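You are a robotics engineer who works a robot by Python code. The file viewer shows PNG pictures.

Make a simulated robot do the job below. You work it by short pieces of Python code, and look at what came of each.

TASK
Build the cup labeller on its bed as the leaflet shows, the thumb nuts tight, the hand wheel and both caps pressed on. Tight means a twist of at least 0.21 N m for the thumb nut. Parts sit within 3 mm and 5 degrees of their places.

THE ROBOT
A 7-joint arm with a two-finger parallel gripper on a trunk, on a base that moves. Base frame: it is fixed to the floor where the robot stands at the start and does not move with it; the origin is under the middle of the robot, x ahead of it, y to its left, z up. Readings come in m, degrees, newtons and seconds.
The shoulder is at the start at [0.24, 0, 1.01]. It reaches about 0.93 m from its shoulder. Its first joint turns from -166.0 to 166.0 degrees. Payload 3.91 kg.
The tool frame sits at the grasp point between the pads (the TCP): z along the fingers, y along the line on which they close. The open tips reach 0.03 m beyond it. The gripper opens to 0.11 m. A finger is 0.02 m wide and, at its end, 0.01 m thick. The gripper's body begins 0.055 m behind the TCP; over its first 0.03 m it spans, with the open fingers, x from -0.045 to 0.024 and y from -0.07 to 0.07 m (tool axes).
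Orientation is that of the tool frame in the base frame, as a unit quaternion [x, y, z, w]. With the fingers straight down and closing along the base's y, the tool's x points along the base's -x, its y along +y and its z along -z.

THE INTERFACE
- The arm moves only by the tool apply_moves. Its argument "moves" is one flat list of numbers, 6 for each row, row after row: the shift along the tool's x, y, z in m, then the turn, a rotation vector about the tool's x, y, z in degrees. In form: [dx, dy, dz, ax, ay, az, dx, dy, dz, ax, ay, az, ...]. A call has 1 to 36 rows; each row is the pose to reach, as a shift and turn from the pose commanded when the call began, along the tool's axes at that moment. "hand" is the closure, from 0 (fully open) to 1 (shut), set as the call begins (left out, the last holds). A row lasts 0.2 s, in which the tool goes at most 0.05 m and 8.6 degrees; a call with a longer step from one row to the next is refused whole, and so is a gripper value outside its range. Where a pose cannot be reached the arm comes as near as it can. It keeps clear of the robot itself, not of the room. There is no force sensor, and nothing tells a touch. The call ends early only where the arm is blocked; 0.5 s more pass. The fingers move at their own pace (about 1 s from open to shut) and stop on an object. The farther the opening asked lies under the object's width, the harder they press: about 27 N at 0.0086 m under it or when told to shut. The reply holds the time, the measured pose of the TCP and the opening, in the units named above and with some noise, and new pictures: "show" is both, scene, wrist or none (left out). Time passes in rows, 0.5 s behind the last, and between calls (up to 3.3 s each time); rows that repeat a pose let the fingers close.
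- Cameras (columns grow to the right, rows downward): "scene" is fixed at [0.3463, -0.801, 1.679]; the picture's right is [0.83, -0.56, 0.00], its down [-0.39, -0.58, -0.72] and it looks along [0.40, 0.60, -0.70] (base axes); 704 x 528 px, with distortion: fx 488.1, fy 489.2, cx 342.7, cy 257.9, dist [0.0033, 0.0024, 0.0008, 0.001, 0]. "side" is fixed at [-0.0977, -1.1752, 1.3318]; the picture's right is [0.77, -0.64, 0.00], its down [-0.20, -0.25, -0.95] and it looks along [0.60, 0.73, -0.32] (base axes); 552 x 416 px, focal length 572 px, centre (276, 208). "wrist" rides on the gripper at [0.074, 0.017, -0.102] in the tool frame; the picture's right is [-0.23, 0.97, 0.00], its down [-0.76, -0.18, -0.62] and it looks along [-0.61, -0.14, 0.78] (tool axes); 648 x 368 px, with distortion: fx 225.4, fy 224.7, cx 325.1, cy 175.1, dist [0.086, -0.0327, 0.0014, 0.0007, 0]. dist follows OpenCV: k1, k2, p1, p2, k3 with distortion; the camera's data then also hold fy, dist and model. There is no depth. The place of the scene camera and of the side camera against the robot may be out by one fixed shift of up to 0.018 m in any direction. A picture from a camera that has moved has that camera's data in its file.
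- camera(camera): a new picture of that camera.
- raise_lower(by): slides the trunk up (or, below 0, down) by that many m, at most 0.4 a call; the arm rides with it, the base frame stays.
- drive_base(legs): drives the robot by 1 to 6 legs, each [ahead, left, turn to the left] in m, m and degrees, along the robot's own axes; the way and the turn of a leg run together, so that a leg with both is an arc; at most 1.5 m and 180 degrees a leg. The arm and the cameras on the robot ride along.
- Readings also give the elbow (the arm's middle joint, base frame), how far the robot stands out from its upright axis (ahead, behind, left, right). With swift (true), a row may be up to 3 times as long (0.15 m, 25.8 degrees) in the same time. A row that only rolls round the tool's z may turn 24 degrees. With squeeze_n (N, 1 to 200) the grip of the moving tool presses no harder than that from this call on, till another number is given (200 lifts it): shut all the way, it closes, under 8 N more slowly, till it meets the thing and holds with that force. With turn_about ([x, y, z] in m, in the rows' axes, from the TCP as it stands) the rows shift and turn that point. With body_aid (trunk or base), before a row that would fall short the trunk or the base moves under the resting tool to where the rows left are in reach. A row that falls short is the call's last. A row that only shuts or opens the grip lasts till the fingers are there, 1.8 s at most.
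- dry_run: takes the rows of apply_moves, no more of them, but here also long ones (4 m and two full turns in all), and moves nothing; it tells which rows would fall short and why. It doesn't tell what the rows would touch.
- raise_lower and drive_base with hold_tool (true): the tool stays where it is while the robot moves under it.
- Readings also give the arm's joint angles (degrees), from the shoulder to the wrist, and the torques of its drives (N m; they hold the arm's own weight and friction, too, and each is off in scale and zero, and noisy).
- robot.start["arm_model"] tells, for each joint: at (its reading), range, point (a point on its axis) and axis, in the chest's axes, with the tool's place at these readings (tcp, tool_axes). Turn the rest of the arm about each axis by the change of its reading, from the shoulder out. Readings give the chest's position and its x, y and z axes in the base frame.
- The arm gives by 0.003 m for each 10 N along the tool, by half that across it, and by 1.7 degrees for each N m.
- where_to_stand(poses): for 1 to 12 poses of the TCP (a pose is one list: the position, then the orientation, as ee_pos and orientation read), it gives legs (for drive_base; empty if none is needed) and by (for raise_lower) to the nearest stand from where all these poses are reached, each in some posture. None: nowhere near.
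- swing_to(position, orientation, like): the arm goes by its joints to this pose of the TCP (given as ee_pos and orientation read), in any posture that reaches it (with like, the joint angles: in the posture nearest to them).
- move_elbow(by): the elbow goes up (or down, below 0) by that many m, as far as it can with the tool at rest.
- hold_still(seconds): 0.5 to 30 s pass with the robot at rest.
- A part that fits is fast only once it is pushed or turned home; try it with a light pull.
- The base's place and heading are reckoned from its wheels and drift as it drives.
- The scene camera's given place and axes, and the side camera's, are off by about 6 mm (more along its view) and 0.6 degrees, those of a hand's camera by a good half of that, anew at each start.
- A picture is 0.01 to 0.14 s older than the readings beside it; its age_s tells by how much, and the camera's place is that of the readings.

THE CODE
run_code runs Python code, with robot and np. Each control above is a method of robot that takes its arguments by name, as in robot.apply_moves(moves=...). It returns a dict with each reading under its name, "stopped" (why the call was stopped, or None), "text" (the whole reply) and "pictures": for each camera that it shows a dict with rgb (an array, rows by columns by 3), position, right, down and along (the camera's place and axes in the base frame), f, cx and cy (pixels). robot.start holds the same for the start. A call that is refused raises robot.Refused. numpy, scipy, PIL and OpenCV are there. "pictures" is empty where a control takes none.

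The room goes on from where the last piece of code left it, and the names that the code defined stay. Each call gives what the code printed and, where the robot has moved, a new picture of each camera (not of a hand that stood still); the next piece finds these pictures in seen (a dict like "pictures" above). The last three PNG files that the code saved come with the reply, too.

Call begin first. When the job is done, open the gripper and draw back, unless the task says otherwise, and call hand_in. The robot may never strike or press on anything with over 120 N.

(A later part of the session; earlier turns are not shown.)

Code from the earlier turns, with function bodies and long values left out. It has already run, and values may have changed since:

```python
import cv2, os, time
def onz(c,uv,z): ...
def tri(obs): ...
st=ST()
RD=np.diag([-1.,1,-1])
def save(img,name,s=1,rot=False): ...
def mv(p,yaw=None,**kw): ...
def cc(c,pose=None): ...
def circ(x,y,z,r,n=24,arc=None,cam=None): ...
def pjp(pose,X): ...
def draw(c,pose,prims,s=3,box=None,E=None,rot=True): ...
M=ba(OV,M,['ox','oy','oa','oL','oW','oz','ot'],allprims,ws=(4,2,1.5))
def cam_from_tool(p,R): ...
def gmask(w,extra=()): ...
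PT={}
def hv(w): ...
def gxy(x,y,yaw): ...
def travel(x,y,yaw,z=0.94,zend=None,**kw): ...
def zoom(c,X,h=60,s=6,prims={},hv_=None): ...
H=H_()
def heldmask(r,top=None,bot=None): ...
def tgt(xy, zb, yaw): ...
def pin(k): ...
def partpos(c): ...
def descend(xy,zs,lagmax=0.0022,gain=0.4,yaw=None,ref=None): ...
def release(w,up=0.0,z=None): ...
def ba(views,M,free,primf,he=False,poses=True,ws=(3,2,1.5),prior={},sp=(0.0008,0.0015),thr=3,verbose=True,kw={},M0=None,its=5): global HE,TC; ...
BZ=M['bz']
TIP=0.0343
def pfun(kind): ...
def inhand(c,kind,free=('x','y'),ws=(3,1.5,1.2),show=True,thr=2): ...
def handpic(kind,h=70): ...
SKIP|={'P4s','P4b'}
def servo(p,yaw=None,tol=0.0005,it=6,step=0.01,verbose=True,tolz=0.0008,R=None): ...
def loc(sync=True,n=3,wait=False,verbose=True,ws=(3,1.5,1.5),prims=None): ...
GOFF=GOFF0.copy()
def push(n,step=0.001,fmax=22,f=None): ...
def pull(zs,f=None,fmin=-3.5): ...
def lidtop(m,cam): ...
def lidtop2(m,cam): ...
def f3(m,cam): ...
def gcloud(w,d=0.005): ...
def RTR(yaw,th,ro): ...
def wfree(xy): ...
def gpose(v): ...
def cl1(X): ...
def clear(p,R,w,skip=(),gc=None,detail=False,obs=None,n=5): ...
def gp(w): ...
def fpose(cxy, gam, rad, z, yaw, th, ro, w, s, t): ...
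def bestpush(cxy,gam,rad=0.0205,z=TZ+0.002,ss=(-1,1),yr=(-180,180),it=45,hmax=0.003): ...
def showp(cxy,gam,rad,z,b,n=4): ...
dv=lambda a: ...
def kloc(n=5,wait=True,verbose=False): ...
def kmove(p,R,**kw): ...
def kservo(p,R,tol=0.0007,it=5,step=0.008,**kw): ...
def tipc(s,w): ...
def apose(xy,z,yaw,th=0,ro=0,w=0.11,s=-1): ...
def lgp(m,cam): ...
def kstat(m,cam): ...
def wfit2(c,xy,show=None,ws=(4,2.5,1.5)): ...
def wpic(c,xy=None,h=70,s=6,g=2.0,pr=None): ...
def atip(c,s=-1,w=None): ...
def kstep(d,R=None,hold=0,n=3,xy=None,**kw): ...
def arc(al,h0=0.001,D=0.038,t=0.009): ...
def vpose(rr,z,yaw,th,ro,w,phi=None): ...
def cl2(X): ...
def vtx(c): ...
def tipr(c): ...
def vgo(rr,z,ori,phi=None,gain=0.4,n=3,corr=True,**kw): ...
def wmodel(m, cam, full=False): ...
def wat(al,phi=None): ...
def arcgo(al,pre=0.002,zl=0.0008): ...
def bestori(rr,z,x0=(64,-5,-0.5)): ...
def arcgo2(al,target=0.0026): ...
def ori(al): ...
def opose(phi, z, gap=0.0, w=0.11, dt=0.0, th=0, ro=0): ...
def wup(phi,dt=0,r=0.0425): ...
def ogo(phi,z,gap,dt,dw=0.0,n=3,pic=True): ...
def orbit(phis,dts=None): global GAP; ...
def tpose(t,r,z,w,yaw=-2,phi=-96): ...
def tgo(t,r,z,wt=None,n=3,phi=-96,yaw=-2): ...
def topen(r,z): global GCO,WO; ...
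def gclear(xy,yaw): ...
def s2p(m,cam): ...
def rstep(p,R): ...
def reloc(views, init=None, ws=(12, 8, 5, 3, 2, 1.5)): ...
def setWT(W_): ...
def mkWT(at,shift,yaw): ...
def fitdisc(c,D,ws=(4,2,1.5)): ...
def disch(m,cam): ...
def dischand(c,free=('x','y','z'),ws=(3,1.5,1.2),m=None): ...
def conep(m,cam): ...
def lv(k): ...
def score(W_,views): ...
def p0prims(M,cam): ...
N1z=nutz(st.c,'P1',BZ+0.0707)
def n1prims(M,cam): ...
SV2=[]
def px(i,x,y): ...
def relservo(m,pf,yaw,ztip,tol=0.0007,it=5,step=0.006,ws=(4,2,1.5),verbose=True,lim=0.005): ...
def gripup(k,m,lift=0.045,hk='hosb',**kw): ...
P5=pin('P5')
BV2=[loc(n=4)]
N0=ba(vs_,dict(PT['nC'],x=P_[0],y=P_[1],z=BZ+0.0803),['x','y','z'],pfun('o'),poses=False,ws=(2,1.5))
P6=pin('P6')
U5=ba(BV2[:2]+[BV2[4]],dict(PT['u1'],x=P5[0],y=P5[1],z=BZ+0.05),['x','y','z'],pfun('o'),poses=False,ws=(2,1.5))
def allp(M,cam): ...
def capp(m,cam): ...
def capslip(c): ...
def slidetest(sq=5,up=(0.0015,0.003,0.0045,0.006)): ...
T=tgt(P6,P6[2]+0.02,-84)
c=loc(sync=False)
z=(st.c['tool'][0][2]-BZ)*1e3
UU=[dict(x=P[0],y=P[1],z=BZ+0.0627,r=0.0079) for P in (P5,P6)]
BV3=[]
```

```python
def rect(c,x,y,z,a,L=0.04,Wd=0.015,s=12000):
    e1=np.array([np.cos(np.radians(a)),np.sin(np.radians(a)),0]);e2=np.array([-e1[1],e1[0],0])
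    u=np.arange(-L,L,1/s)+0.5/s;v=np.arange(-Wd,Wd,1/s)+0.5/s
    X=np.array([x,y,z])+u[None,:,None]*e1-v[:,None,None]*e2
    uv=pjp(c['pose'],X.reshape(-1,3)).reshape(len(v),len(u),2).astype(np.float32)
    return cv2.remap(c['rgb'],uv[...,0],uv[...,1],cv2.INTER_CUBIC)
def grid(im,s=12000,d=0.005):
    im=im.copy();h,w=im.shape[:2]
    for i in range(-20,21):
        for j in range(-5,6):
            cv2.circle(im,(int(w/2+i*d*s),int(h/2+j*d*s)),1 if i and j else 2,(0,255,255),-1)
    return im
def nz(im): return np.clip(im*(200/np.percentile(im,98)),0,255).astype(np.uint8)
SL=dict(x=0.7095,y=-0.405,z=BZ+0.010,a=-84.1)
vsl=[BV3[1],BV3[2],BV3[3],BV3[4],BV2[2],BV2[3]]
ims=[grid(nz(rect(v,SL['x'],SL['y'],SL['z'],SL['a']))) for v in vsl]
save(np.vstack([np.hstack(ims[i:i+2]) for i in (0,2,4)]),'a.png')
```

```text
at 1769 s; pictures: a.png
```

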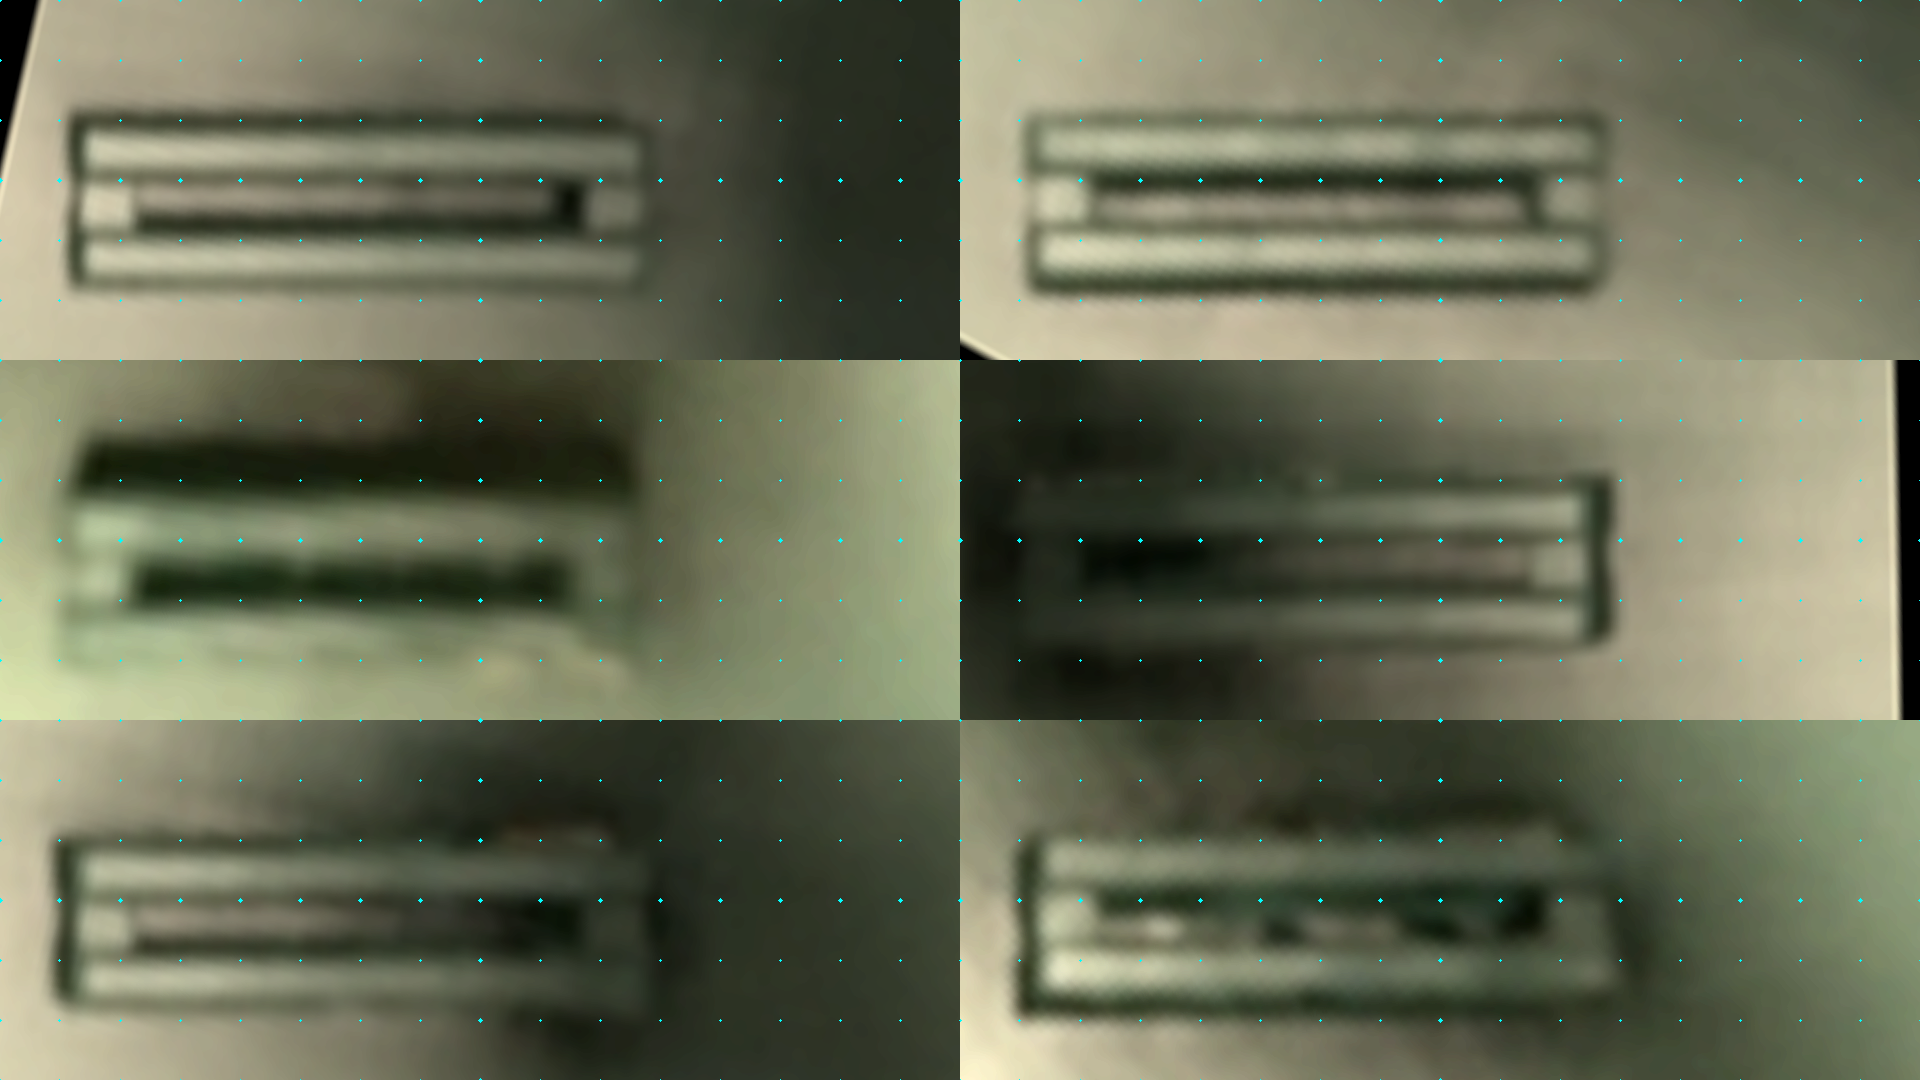

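```python
def e12(a): return np.array([np.cos(np.radians(a)),np.sin(np.radians(a)),0]),np.array([-np.sin(np.radians(a)),np.cos(np.radians(a)),0])
e1,e2=e12(-84.1);q=np.array([0.7095,-0.405,0])-0.0104*e1-0.0020*e2;SL.update(x=q[0],y=q[1],z=BZ+0.014);print(SL)
print('in bed frame from P6',(q-P6)@e1,(q-P6)@e2)
ims=[grid(nz(rect(v,SL['x'],SL['y'],SL['z'],SL['a'],L=0.03,Wd=0.011,s=16000)),s=16000) for v in vsl]
save(np.vstack([np.hstack(ims[i:i+2]) for i in (0,2,4)]),'a.png')
```

```text
{'x': np.float64(0.7064415519831784), 'y': np.float64(-0.3948606757755559), 'z': np.float64(0.8007510453301498), 'a': -84.1}
in bed frame from P6 0.05510362711875945 -0.0018434741880467844
at 1769 s; pictures: a.png
```

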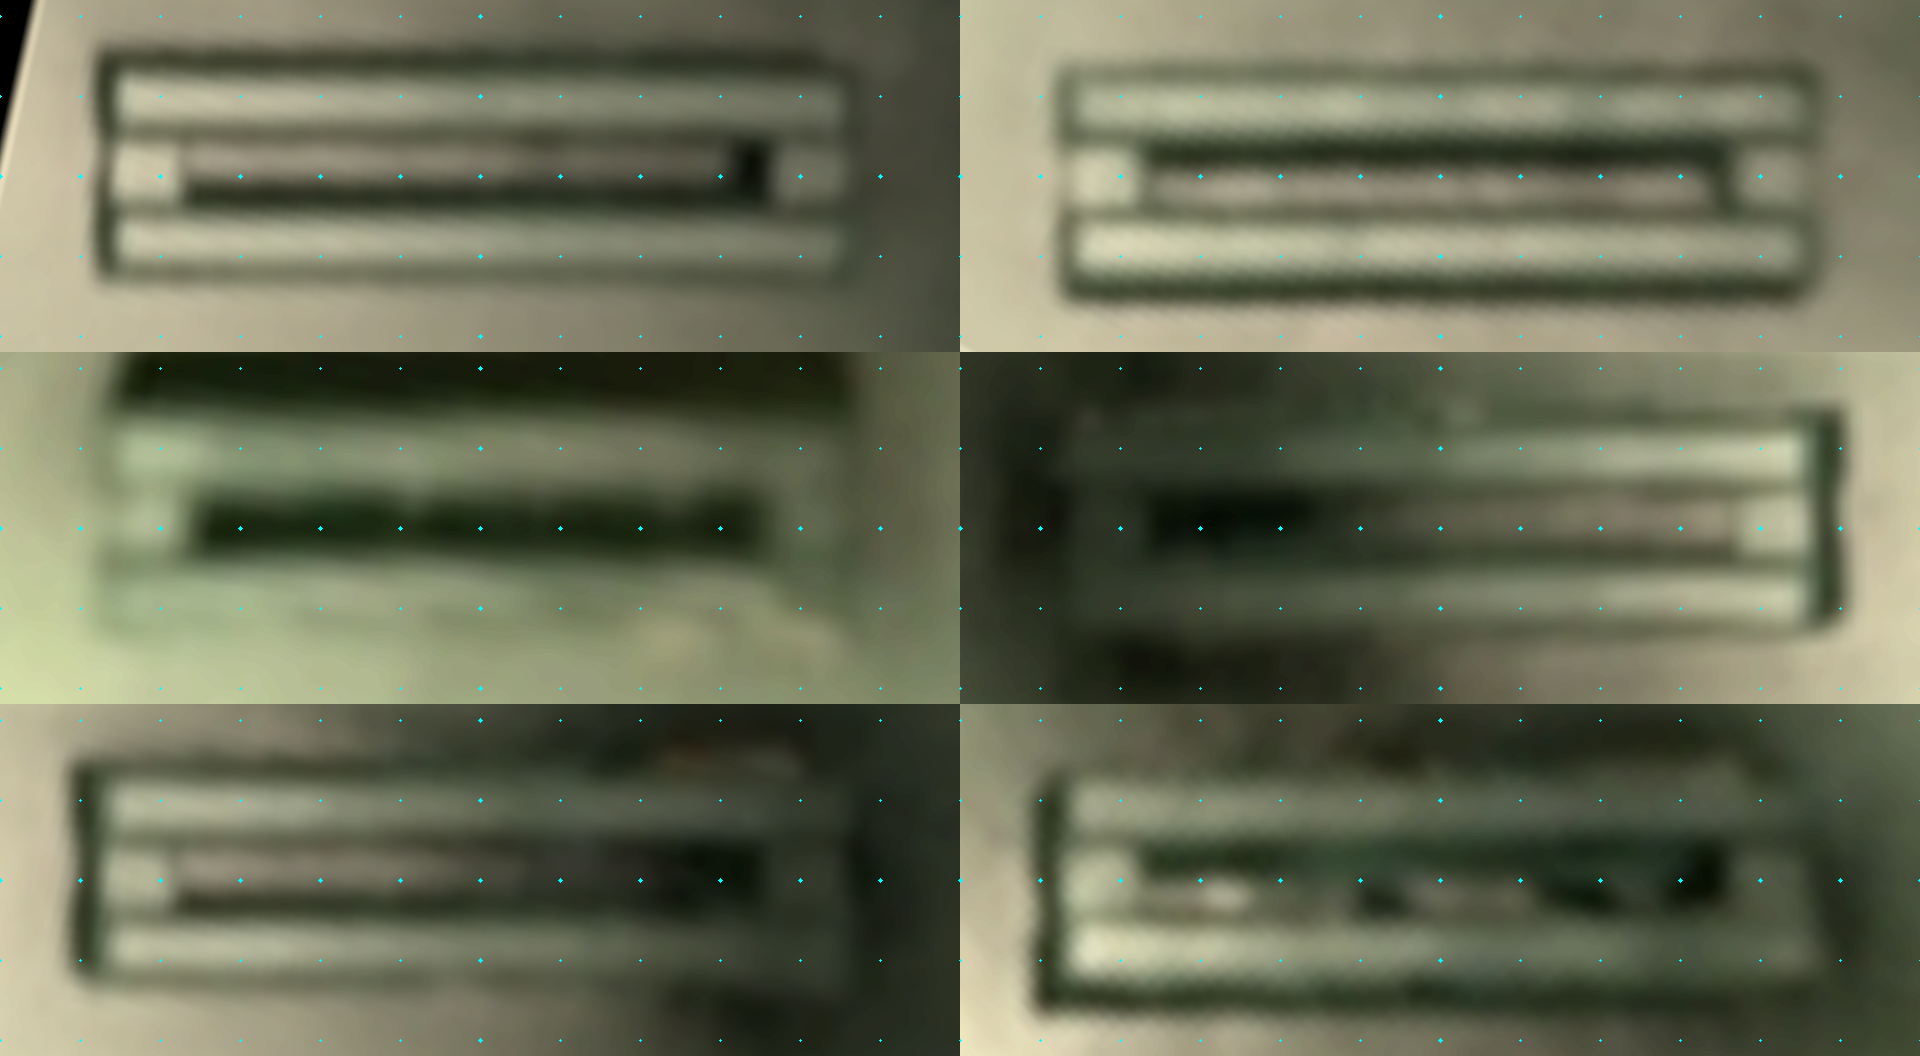

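```python
q=np.array([SL['x'],SL['y'],0])-0.0002*e1+0.00015*e2;SL.update(x=q[0],y=q[1])
mv([0.76,-0.33,0.97],-170,quiet=True);mv([0.85,-0.2,0.97],-84,quiet=True)
CV2=[]
for p,yw in (([0.93,-0.10,0.95],-84),([0.954,-0.063,0.91],-84),([0.954,-0.062,0.91],-35),([0.953,-0.061,0.91],15)):
    mv(p,yw,quiet=True,step=0.03);CV2.append(loc(n=5,ws=(4,2.5,1.5,1.5)))
print(st.r['joint angles'])
def conep(m,cam):
    x,y,z=m['x'],m['y'],m['z'];Hh=m['H'];tx,ty=m.get('tx',0),m.get('ty',0)
    o={'t':circ(x,y,z,m['r'],28),'b':circ(x+tx,y+ty,z-Hh,m['rb'],20,arc=(-80,80),cam=cam)}
    return o
CO=dict(x=0.953,y=-0.062,z=0.8286,r=0.0215,rb=0.030,H=0.0526)
CO=ba(CV2,CO,['x','y','z','r'],lambda m,cam:{'t':conep(m,cam)['t']},poses=False,ws=(5,3,2,1.5),thr=1.5);CO['H']=CO['z']-0.776
CO=ba(CV2,CO,['rb'],lambda m,cam:{'b':conep(m,cam)['b']},poses=False,ws=(3,2,1.5),thr=1.5)
save(np.hstack([zoom(v,[CO['x'],CO['y'],0.81],50,4,conep(CO,v['pose'][0]),50) for v in CV2]),'a.png')
```

```text
Traceback (most recent call last):
  File "code38", line 17, in staticprims
    o={k:v for k,v in allprims(M,cam).items() if k not in SKIP and k[:2] not in SKIP and not (k[0]=='P' and k[2]=='t')}
                      ~~~~~~~~^^^^^^^
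  File "code25", line 3, in allprims
    def allprims(M,cam): return {**bedprims(M,cam),**boardprims(M,cam)}
                                   ~~~~~~~~^^^^^^^
  File "code21", line 60, in bedprims
    out={'bed':rect(M['bx'],M['by'],M['ba'],M['bL'],M['bW'],M['bz'],M['bt'],cam)}
               ~~~~^^^^^^^^^^^^^^^^^^^^^^^^^^^^^^^^^^^^^^^^^^^^^^^^^^^^^^^^^^^^^
  File "code231", line 3, in rect
    u=np.arange(-L,L,1/s)+0.5/s;v=np.arange(-Wd,Wd,1/s)+0.5/s
      ~~~~~~~~~^^^^^^^^^^
ValueError: The truth value of an array with more than one element is ambiguous. Use a.any() or a.all()
at 1776 s; pictures: scene, wrist, side
```

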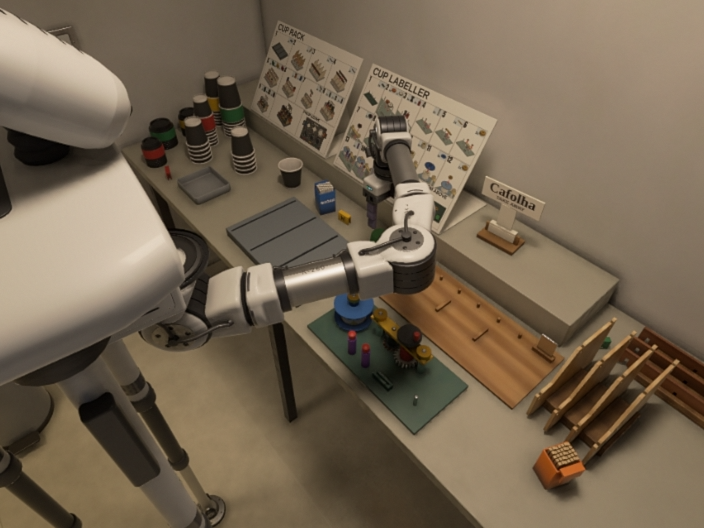

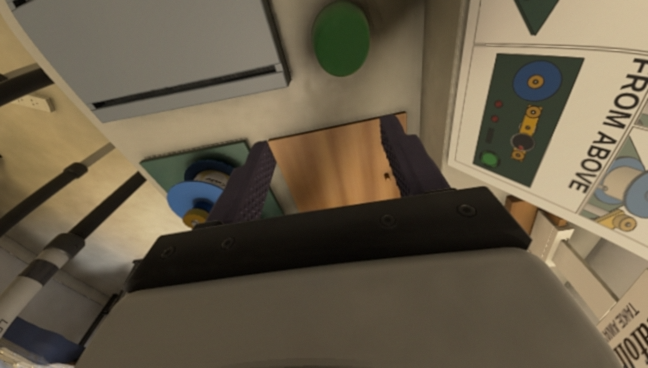

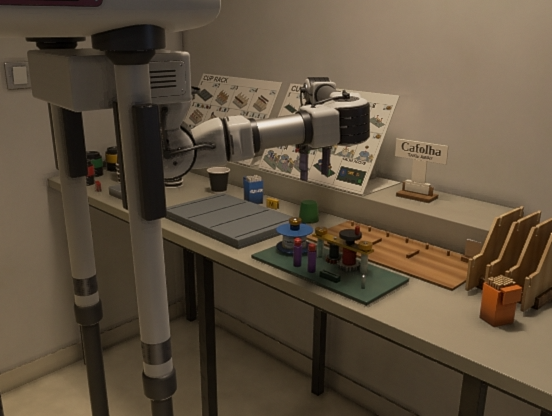

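```python
import linecache
rectify=rect
exec(''.join(linecache.getlines('code21')[42:49]),globals())
CV2=[]
for p,yw in (([0.93,-0.10,0.95],-84),([0.954,-0.063,0.91],-84),([0.954,-0.062,0.91],-35),([0.953,-0.061,0.91],15)):
    mv(p,yw,quiet=True,step=0.03);CV2.append(loc(n=5,ws=(4,2.5,1.5,1.5)))
print(st.r['joint angles'])
def conep(m,cam):
    x,y,z=m['x'],m['y'],m['z'];Hh=m['H'];tx,ty=m.get('tx',0),m.get('ty',0)
    o={'t':circ(x,y,z,m['r'],28),'b':circ(x+tx,y+ty,z-Hh,m['rb'],20,arc=(-80,80),cam=cam)}
    return o
CO=dict(x=0.953,y=-0.062,z=0.8286,r=0.0215,rb=0.030,H=0.0526)
CO=ba(CV2,CO,['x','y','z','r'],lambda m,cam:{'t':conep(m,cam)['t']},poses=False,ws=(5,3,2,1.5),thr=1.5);CO['H']=CO['z']-0.776
CO=ba(CV2,CO,['rb'],lambda m,cam:{'b':conep(m,cam)['b']},poses=False,ws=(3,2,1.5),thr=1.5)
save(np.hstack([zoom(v,[CO['x'],CO['y'],0.81],50,4,conep(CO,v['pose'][0]),50) for v in CV2]),'a.png')
```

```text
loc [ 0.9319 -0.1026  0.9478] vs cmd mm [ 1.87 -2.61 -2.18] deg [ 0.08  0.26 -0.45] n 74 med 0.23 sd [0.42 0.36 0.35] d [ 0.8 -0.9 -2.3]
loc [ 0.9546 -0.0599  0.9125] vs cmd mm [0.6  3.06 2.49] deg [-0.41  0.02 -0.03] n 32 med 0.10 sd [0.47 0.4  0.45] d [ 0.1 -1.1  1.1]
loc [ 0.952  -0.0647  0.9079] vs cmd mm [-1.98 -2.66 -2.14] deg [ 0.24 -0.38  0.19] n 100 med 0.23 sd [0.32 0.19 0.24] d [ 0.2 -0.4 -0.8]
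loc [ 0.9537 -0.0617  0.9104] vs cmd mm [ 0.71 -0.67  0.36] deg [ 0.13  0.27 -0.01] n 32 med 0.09 sd [0.54 0.41 0.68] d [ 0.2 -2.4  1. ]
[20.4, 92.0, -90.3, 81.5, -87.6, 90.0, -134.5]
n 101 med px 0.43 x=0.9510(0.07) y=-0.0625(0.07) z=0.8298(0.21) r=0.0213(0.04)
n 70 med px 0.23 rb=0.0299(0.04)
at 1781 s; pictures: scene, wrist, side, a.png
```

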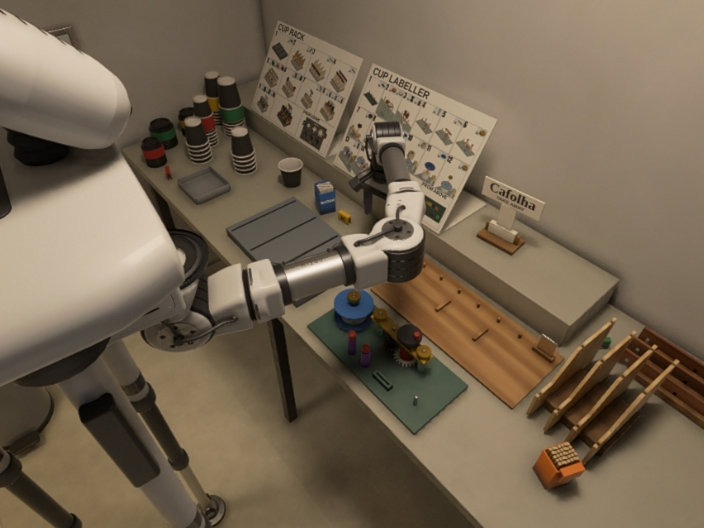

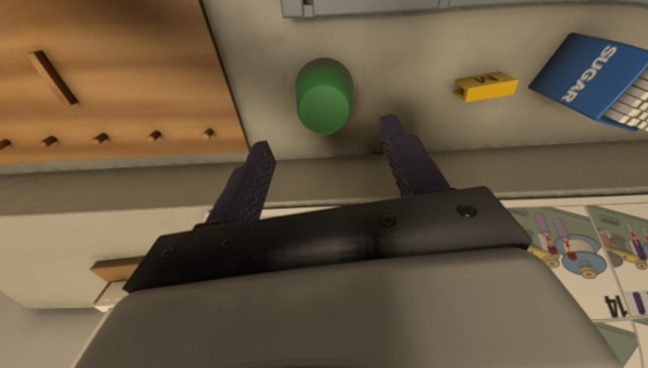

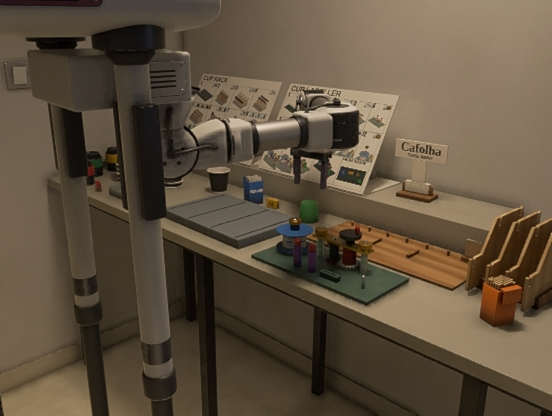

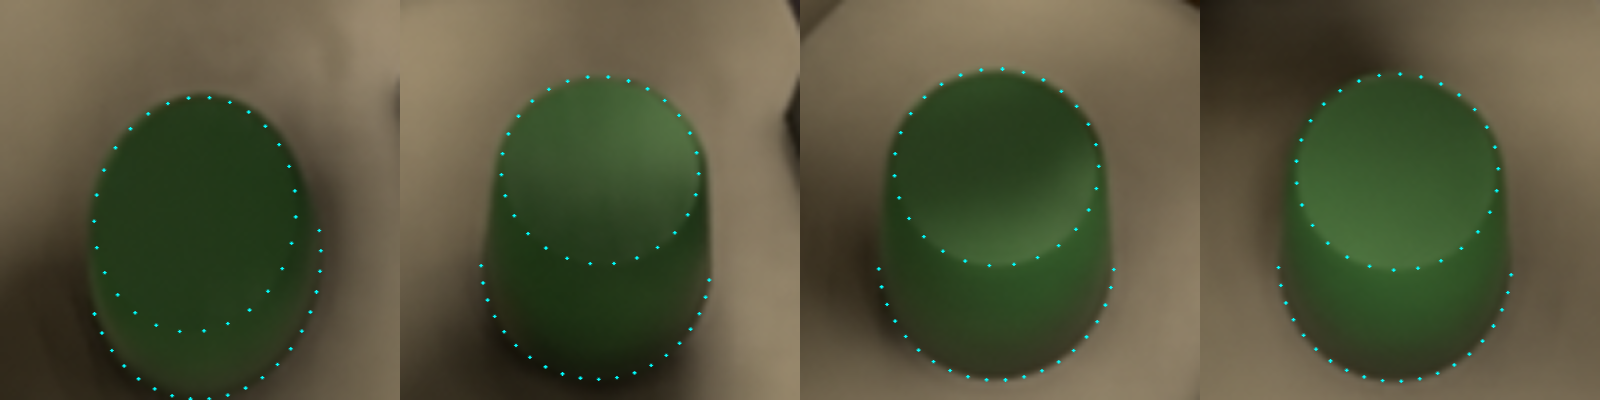

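```python
yaw=-35;mv([*gxy(CO['x'],CO['y'],yaw),0.90],yaw,quiet=True,hand=hv(0.07));st.mask=gmask(st.r['width']);c=loc()
c=servo([*gxy(CO['x'],CO['y'],yaw),0.872],tol=0.0009);m=ba([c],CO,['x','y'],conep,poses=False,ws=(3,2,1.5),thr=1.5)
c=servo([*gxy(m['x'],m['y'],yaw),0.809+TIP],tol=0.0007,step=0.007);m=ba([c],m,['x','y'],conep,poses=False,ws=(3,2,1.5),thr=1.5);c0=c
mv(st.p,hand=1,hold=5,quiet=True);st.mask=gmask(st.r['width']);c1=loc(sync=False,n=5);print('w',st.r['width'])
H.k='co';H.dz=c1['tool'][0][2]-CO['z'];H.h=CO['H']
def conehand(c,free=('x','y'),m=None,ws=(3,1.5,1.2)):
    d=dict(rgb=c['rgb'],pose=cam_from_tool(np.zeros(3),RD),mask=gmask(st.r['width']))
    m=m or dict(CO,x=-GOFF[0],y=GOFF[1],z=-H.dz,tx=0.,ty=0.)
    m=ba([d],m,list(free),conep,poses=False,ws=ws,thr=1.5,prior=dict(tx=0.001,ty=0.001));H.m=m;H.d=d
    H.off=RD.T@np.array([m['x']+m['tx'],m['y']+m['ty'],m['z']]);print('off',(H.off*1e3).round(2));return m
def conepic(): return zoom(H.d,[H.m['x'],H.m['y'],H.m['z']-0.025],60,6,conep(H.m,H.d['pose'][0]),65)
mh=conehand(c1,('x','y','tx','ty'));a1=conepic()
mv(st.p+[0,0,0.04],step=0.008,quiet=True);c=loc(n=5);mh=conehand(c,('x','y','tx','ty'));a2=conepic();save(np.hstack([a1,a2]),'a.png')
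```

```text
loc [ 0.9522 -0.0637  0.8994] vs cmd mm [ 0.16  0.1  -0.58] deg [-0.24 -0.26 -0.11] n 100 med 0.22 sd [0.31 0.2  0.25] d [-0.3 -1.9  0.2]
servo 5 err [ 0.58 -0.31 -0.37] [0.17 0.12 0.02] n 76 med 0.14 d [ 0.2 -0.4  0.8]
n 43 med px 0.20 x=0.9508(0.06) y=-0.0623(0.06)
servo 1 err [0.05 0.19 0.45] [-0.08 -0.21  0.06] n 65 med 0.16 d [ 0.5 -1.9  0.9]
n 43 med px 0.20 x=0.9506(0.06) y=-0.0620(0.06)
loc [ 0.9524 -0.0631  0.8444] vs cmd mm [0.54 0.48 1.08] deg [0.23 0.19 0.01] n 63 med 0.18 sd [0.32 0.35 0.54] d [-0.4 -2.   1.1]
w 0.0504
n 36 med px 0.12 x=-0.0020(0.08) y=-0.0002(0.10) tx=0.0001(0.10) ty=-0.0001(0.13)
off [ 1.87 -0.22 14.6 ]
loc [ 0.9529 -0.0664  0.8826] vs cmd mm [ 0.99 -2.85 -0.68] deg [ 0.06  0.16 -0.11] n 80 med 0.22 sd [0.32 0.19 0.25] d [ 0.5 -0.9 -1.4]
n 38 med px 0.10 x=-0.0020(0.08) y=-0.0002(0.09) tx=-0.0000(0.11) ty=0.0002(0.12)
off [ 2.02  0.07 14.6 ]
at 1792 s; pictures: scene, wrist, side, a.png
```

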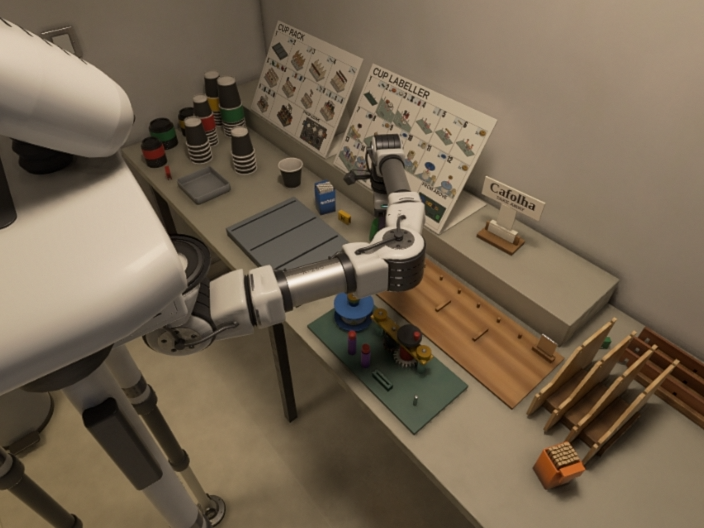

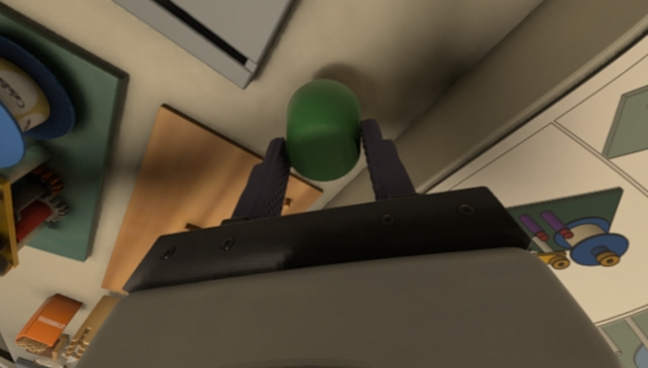

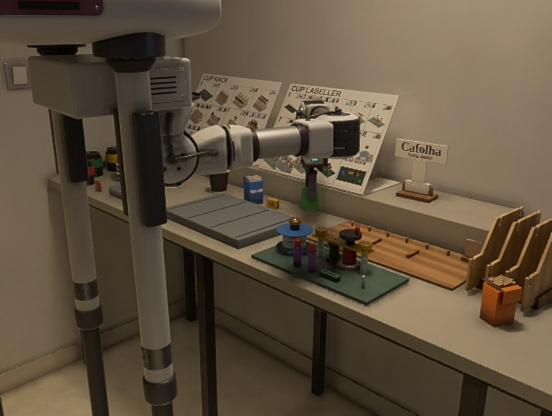

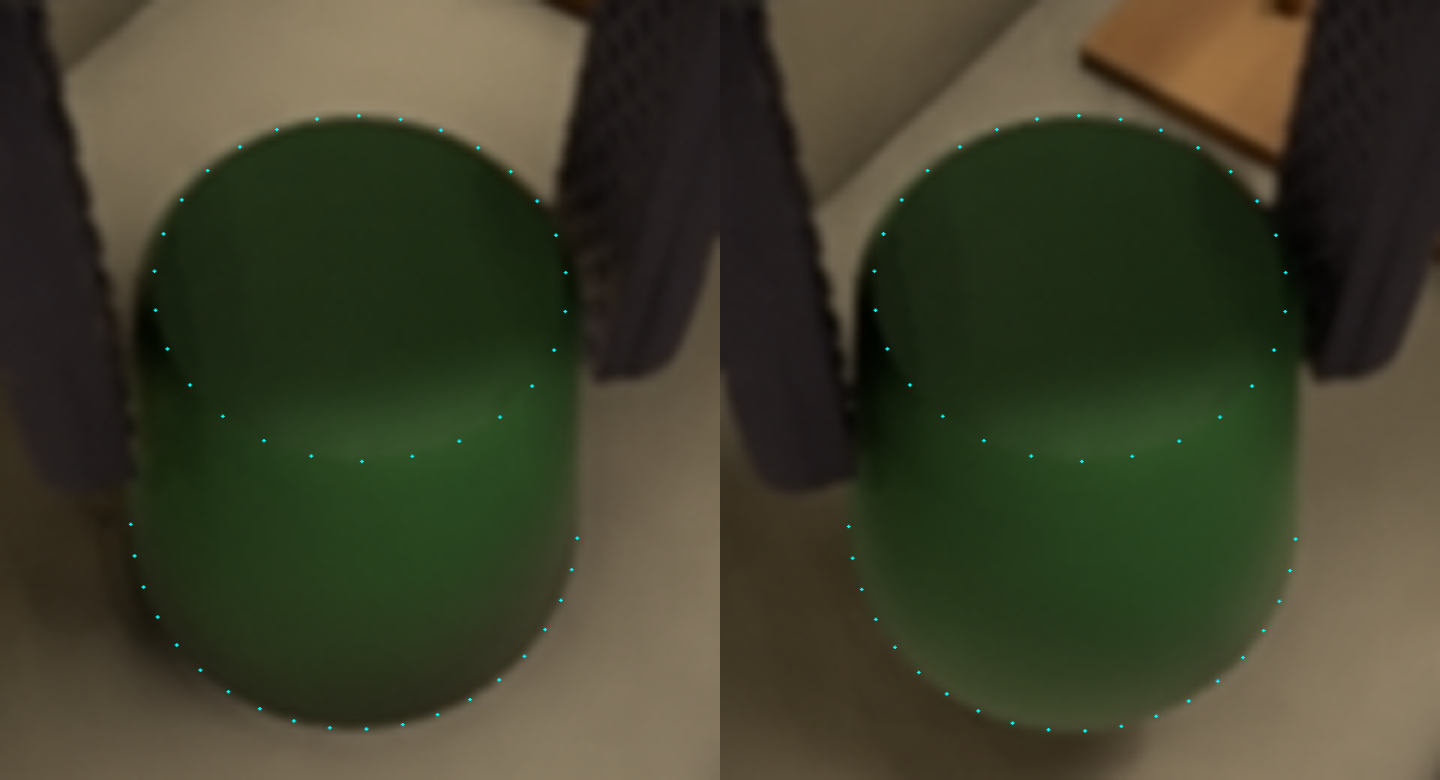

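```python
vs_=[BV3[0],BV3[1],BV3[4],BV2[2]]
N4=ba(vs_,dict(PT['nC'],x=M['P4x'],y=M['P4y'],z=N1z),['x','y','z'],pfun('o'),poses=False,ws=(2,1.5))
WH=ba([BV3[2],BV3[3],BV3[4],BV2[1],BV2[3]],dict(x=M['P3x'],y=M['P3y'],z=BZ+0.082,r=0.0258,H=0.003),['x','y','z','r'],pfun('f'),poses=False,ws=(3,2,1.5));print((N4['z']-BZ)*1e3,(WH['z']-BZ)*1e3)
def allp(M,cam):
    o=p0prims(M,cam);o['n0']=circ(N0['x'],N0['y'],N0['z'],PT['nC']['r'],24);o['n4']=circ(N4['x'],N4['y'],N4['z'],PT['nC']['r'],24);o['wh']=pfun('f')(WH,cam)['f']
    for i,U in enumerate(UU): o['U%d'%i]=circ(U['x'],U['y'],U['z'],U['r'],20)
    return o
st.prims=allp
H.off=np.array([0.00195,0.0,0.0146]);heldmask(0.031,top=H.off[2]+0.01);P7=pin('P7');T=tgt(P7,P7[2]+0.03,-84)
mv([st.p[0],st.p[1],0.985],quiet=True,step=0.02);mv([0.86,-0.25,0.985],-84,quiet=True,step=0.025);travel(T[0],T[1],-84,z=0.985,zend=T[2],step=0.025);c=loc(n=5,ws=(5,3,1.5,1.5))
off=H.off.copy();conehand(c,('x','y','tx','ty'),m=mh);H.off=off;save(conepic(),'a.png')
c=servo(tgt(P7,P7[2]+0.003,-84),tol=0.0004);print((partpos(c)-P7)*1e3)
save(draw(c,c['pose'],allp(M,c['pose'][0]),2,E=c['E']),'b.png')
```

```text
n 119 med px 0.32 x=0.7891(0.07) y=-0.4184(0.04) z=0.8569(0.14)
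n 63 med px 0.22 x=0.7850(0.07) y=-0.3769(0.06) z=0.8693(0.24) r=0.0254(0.10)
70.18909479480617 82.5363812935922
t 1799.2 p [ 0.7301 -0.4682  0.9157] err mm [0.7 4.3 0.5] deg [ 0.  -0.   0.4] w 0.0504 q [94.0, 90.4, -85.4, 125.5, -87.0, 93.4, -65.4] 
loc [ 0.7313 -0.4685  0.9167] vs cmd mm [1.92 4.   1.57] deg [-0.   -0.07  0.2 ] n 70 med 0.13 sd [0.16 0.16 0.19] d [ 0.8 -0.6  0.5]
n 38 med px 0.19 x=-0.0018(0.11) y=-0.0002(0.10) tx=-0.0004(0.13) ty=0.0002(0.13)
off [ 2.12  0.04 14.6 ]
servo 5 err [-0.35 -0.22 -0.16] [-0.06 -0.07 -0.28] n 66 med 0.13 d [ 0.3 -1.1 -0.5]
[-0.2617 -0.2926  2.8424]
at 1803 s; pictures: scene, wrist, side, a.png, b.png
```

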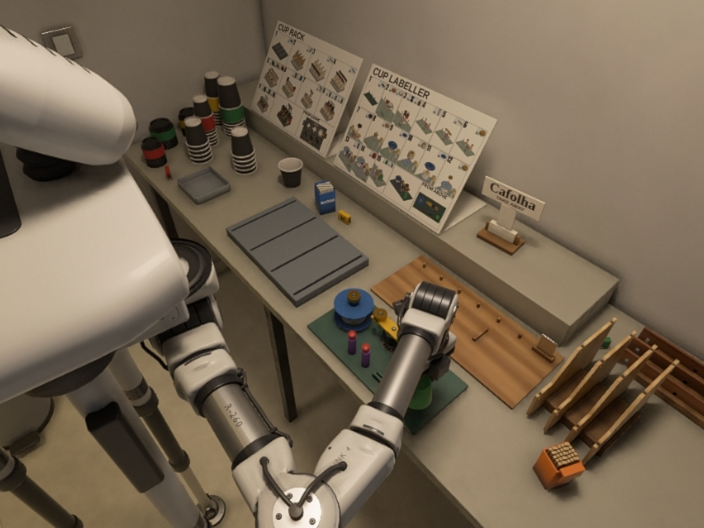

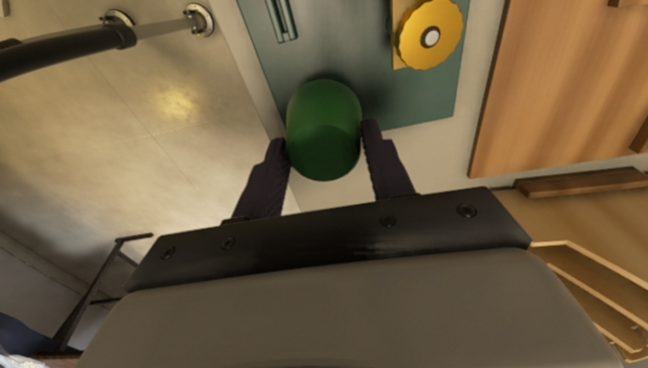

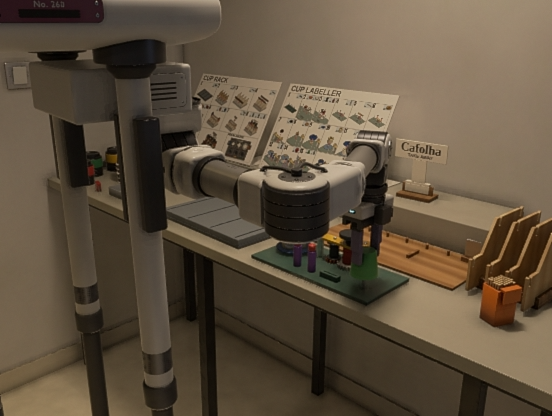

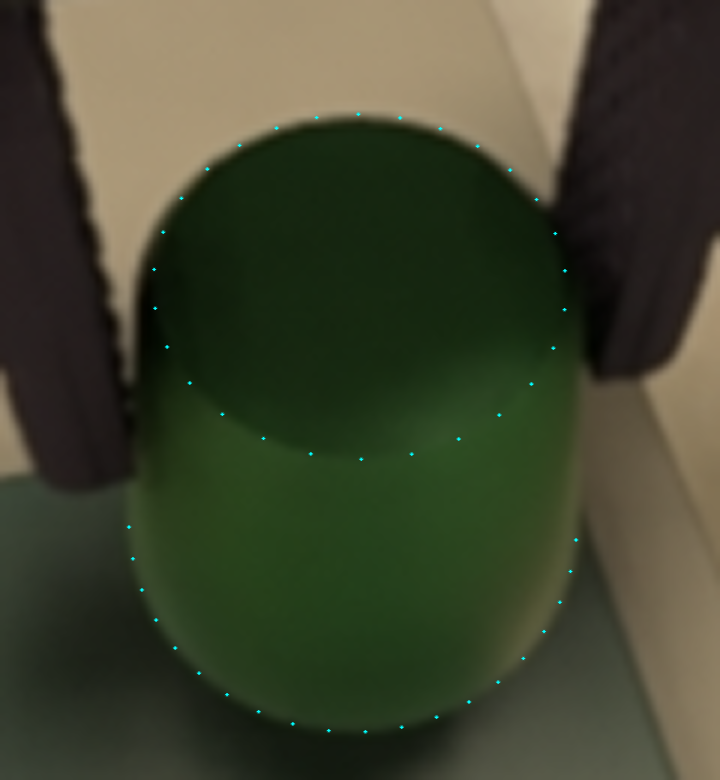

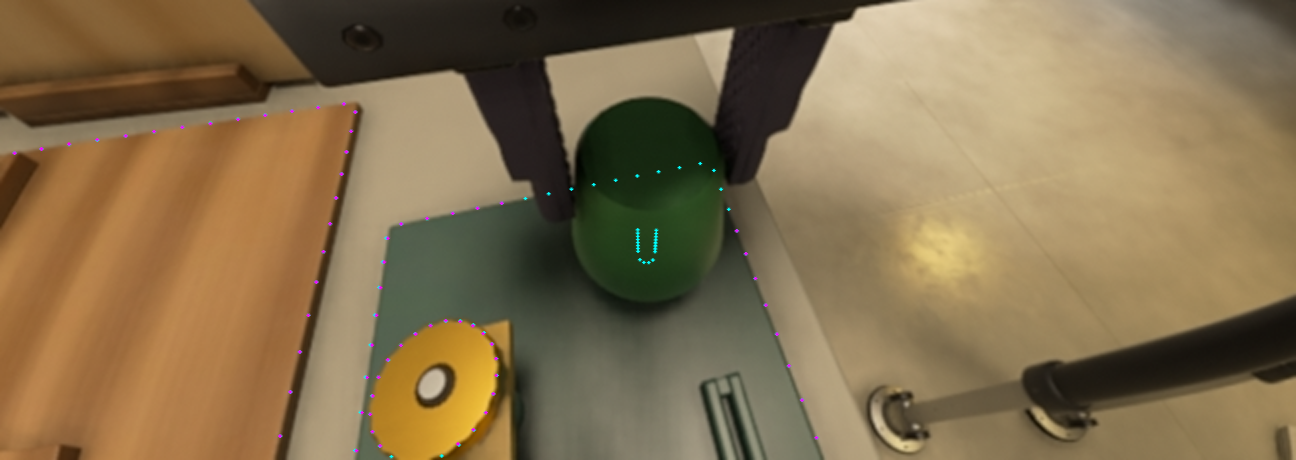

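```python
SKIP.add('P7s');SKIP.add('P7b');st.t0=np.array(st.r['joint torques'])
ok=descend(P7,P7[2]+np.array([0.001,-0.0005,-0.002,-0.004,-0.006,-0.009,-0.012]),lagmax=0.0026)
conehand(st.c,('x','y','tx','ty'),m=mh);H.off=off;save(conepic(),'a.png')
```

```text
cmd 31.0 is 30.6 lag -0.4 xy [0.3  0.33] F [-1.1 -0.6  0.1] n 68
cmd 29.5 is 29.2 lag -0.3 xy [-0.01 -0.31] F [-0.  -0.2  0.5] n 67
cmd 28.0 is 27.2 lag -0.8 xy [ 0.02 -0.39] F [-0.  -0.2  0.6] n 63
cmd 26.0 is 25.5 lag -0.5 xy [0.22 0.21] F [ 0.3 -0.4  0.9] n 63
cmd 24.0 is 24.0 lag 0.0 xy [0.14 0.23] F [ 0.  -0.6  0.5] n 63
cmd 21.0 is 20.7 lag -0.3 xy [-0.4  -0.65] F [ 0.6 -0.7  0.1] n 62
cmd 18.0 is 18.1 lag 0.1 xy [-0.3  -0.88] F [ 0.1 -0.4  0.4] n 61
n 39 med px 0.23 x=-0.0016(0.08) y=0.0000(0.09) tx=-0.0004(0.11) ty=-0.0000(0.12)
off [ 1.93 -0.03 14.6 ]
at 1807 s; pictures: scene, wrist, side, a.png
```

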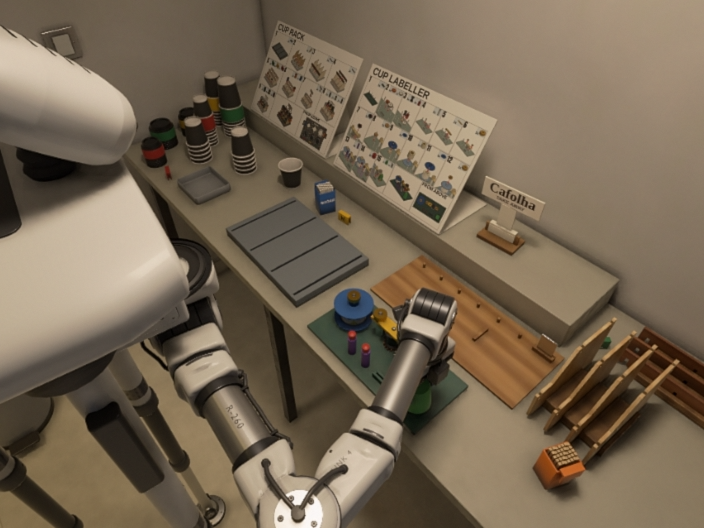

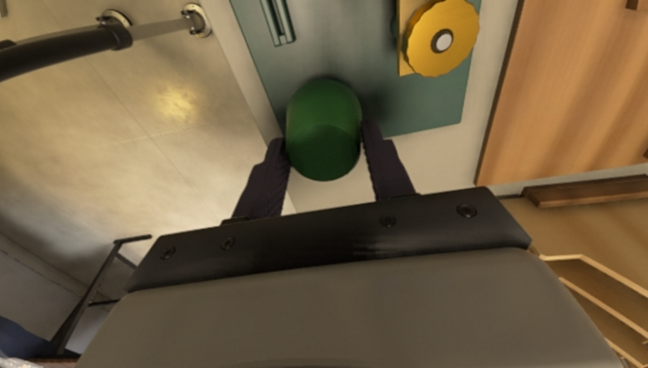

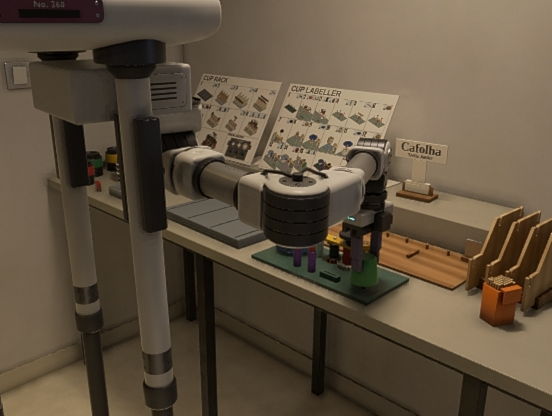

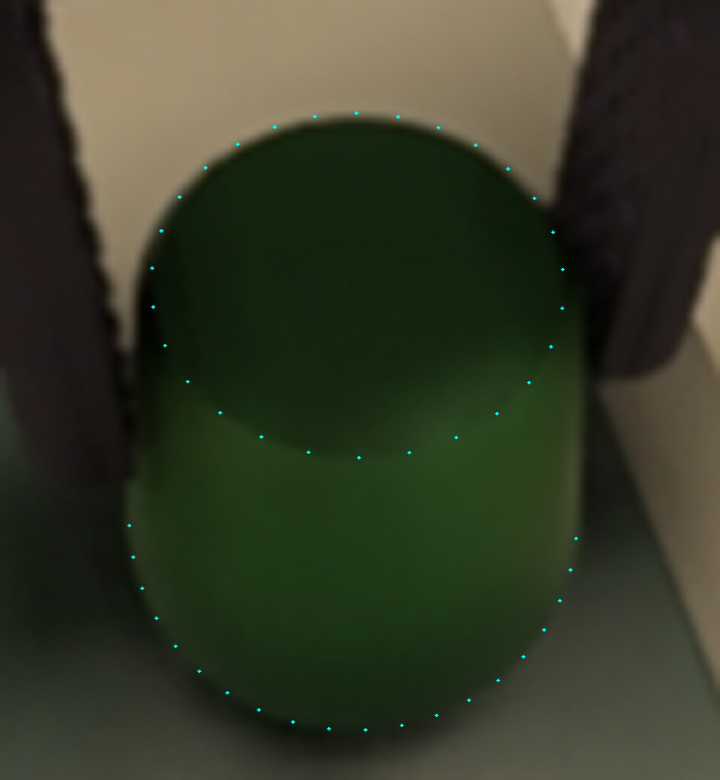

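```python
ok=descend(P7,BZ+np.array([0.014,0.010,0.006,0.003,0.001,-0.0005,-0.0015,-0.0025,-0.0035]),lagmax=0.0022)
print((partpos(st.c)[2]-BZ)*1e3)
if partpos(st.c)[2]-BZ<0.0025:
    mv(st.p+[0,0,0.002],quiet=True);release(0.07,z=0.93);c=loc(n=5)
    Cb=ba([c],dict(CO,x=P7[0],y=P7[1],z=BZ+CO['H']),['x','y','z'],conep,poses=False,ws=(3,2,1.5),thr=1.5);print((np.array([Cb['x'],Cb['y'],Cb['z']])-[*P7[:2],BZ])*1e3)
    save(zoom(c,[*P7[:2],BZ+0.03],70,6,conep(Cb,c['pose'][0]),60),'a.png')
```

```text
cmd 14.0 is 13.6 lag -0.4 xy [-0.44  0.27] F [-1.6 -0.6 -1.5] n 60
cmd 10.0 is 9.5 lag -0.5 xy [-0.23  0.27] F [ 1.1 -0.8  0.7] n 62
cmd 6.0 is 5.7 lag -0.3 xy [-0.19  0.17] F [-0.4 -0.1  0.1] n 61
cmd 3.0 is 3.5 lag 0.5 xy [ 0.31 -0.47] F [-0.2 -1.2  0.5] n 59
cmd 1.0 is 1.5 lag 0.5 xy [ 0.17 -0.18] F [-2.2 -1.8  0.4] n 61
cmd -0.5 is 0.2 lag 0.7 xy [ 0.24 -0.2 ] F [-0.4 -1.2  2.6] n 61
cmd -1.5 is 0.2 lag 1.7 xy [ 0.24 -0.21] F [-0.3 -0.7  3.7] n 61
cmd -2.5 is 0.2 lag 2.7 xy [ 0.24 -0.19] F [-1.  -0.7  7.1] n 61
BLOCKED
0.20125503433876535
t 1814.7 p [ 0.7286 -0.4703  0.9282] err mm [-0.9  2.3 -1.8] deg [ 0.   0.  -0.2] w 0.0706 q [94.4, 92.6, -83.0, 125.1, -83.8, 94.2, -65.4] 
loc [ 0.7293 -0.471   0.9291] vs cmd mm [-0.07  1.51 -0.95] deg [-0.04 -0.1  -0.24] n 76 med 0.14 sd [0.17 0.18 0.19] d [ 0.3 -1.2  0.3]
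n 46 med px 0.13 x=0.7295(0.08) y=-0.4708(0.13) z=0.8398(0.39)
[ 0.2514 -0.1628 53.0028]
at 1815 s; pictures: scene, wrist, side, a.png
```

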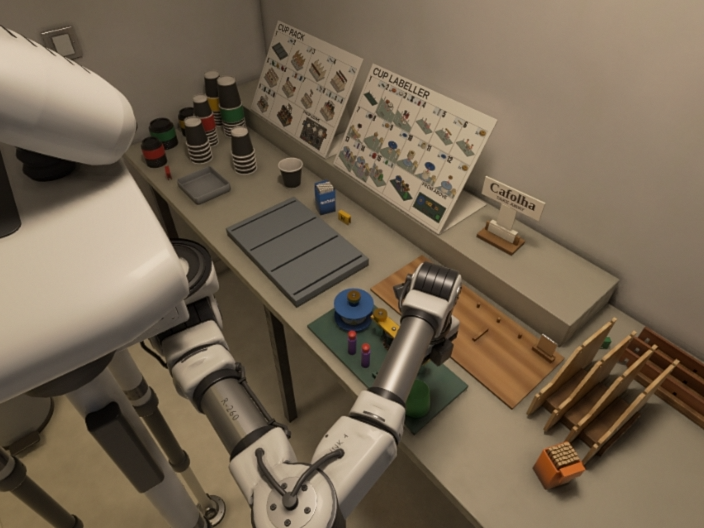

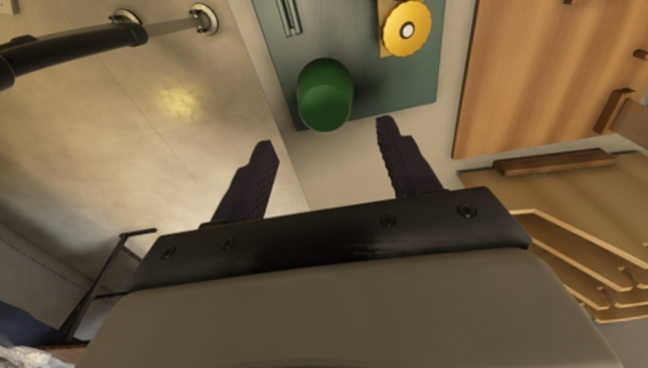

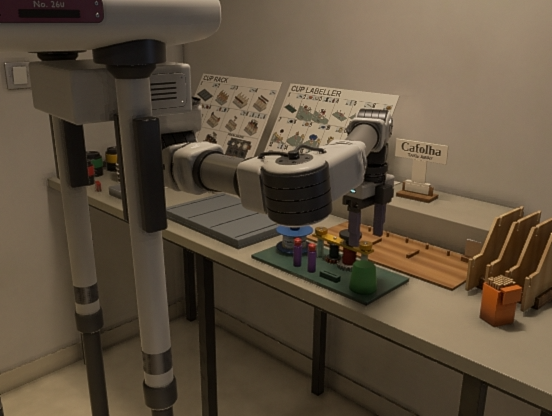

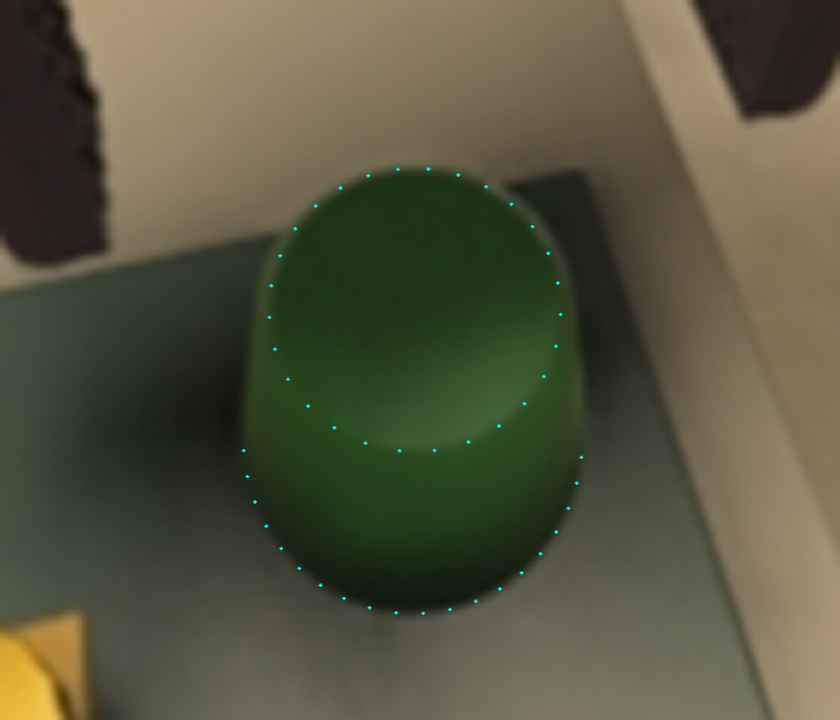

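```python
def zpx(c,X,h,s,x,y,hv_=None):
    u=pjp(c['pose'],np.array(X,float)).round().astype(int);hv_=hv_ or h
    x0=int(np.clip(u[0]-h,0,648-2*h));y0=int(np.clip(u[1]-hv_,0,368-2*hv_))
    return cc(c),(x0+2*h-(x+.5)/s-.5,y0+2*hv_-(y+.5)/s-.5)
X0=[1.035,-0.545,0.805]
A_,rA=tri([zpx(SV2[2],X0,40,6,226,328),zpx(SV2[3],X0,40,6,138,268),zpx(SV2[4],X0,40,6,98,235)])
B_,rB=tri([zpx(SV2[3],X0,40,6,258,143),zpx(SV2[4],X0,40,6,278,143)])
print(A_,rA,B_,rB,np.linalg.norm(A_-B_),np.degrees(np.arctan2(*(B_-A_)[1::-1])))
# divider corners
for a,b in (((1620,388),(686,793)),((1648,503),(692,933)),((1715,552),(730,1003))):
    print(tri([(cc(SV2[3]),px(3,*a)),(cc(SV2[4]),px(4,*b))]))
print([onz(cc(SV2[2]),px(2,*p),0.776).round(3) for p in ((340,488),(395,493),(528,473))])
```

```text
[ 1.0312 -0.5163  0.8384] [array([-0.2, -0.1]), array([ 0.1, -0.3]), array([-0.2,  0.4])] [ 1.0418 -0.5567  0.8208] [array([0.1, 0.5]), array([ 0. , -0.5])] 0.045288773768586706 -75.21957128013429
(array([ 0.9907, -0.6169,  0.9155]), [array([-0.1, -0.5]), array([0. , 0.6])])
(array([ 0.9414, -0.6097,  0.8542]), [array([-0.6, -0.9]), array([0.4, 1.3])])
(array([ 0.915 , -0.5767,  0.8974]), [array([1.4, 2.4]), array([-0.7, -3.4])])
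[array([ 1.11 , -0.605,  0.776]), array([ 1.061, -0.593,  0.776]), array([ 0.939, -0.6  ,  0.776])]
at 1815 s; pictures: none, as the robot has not moved
```

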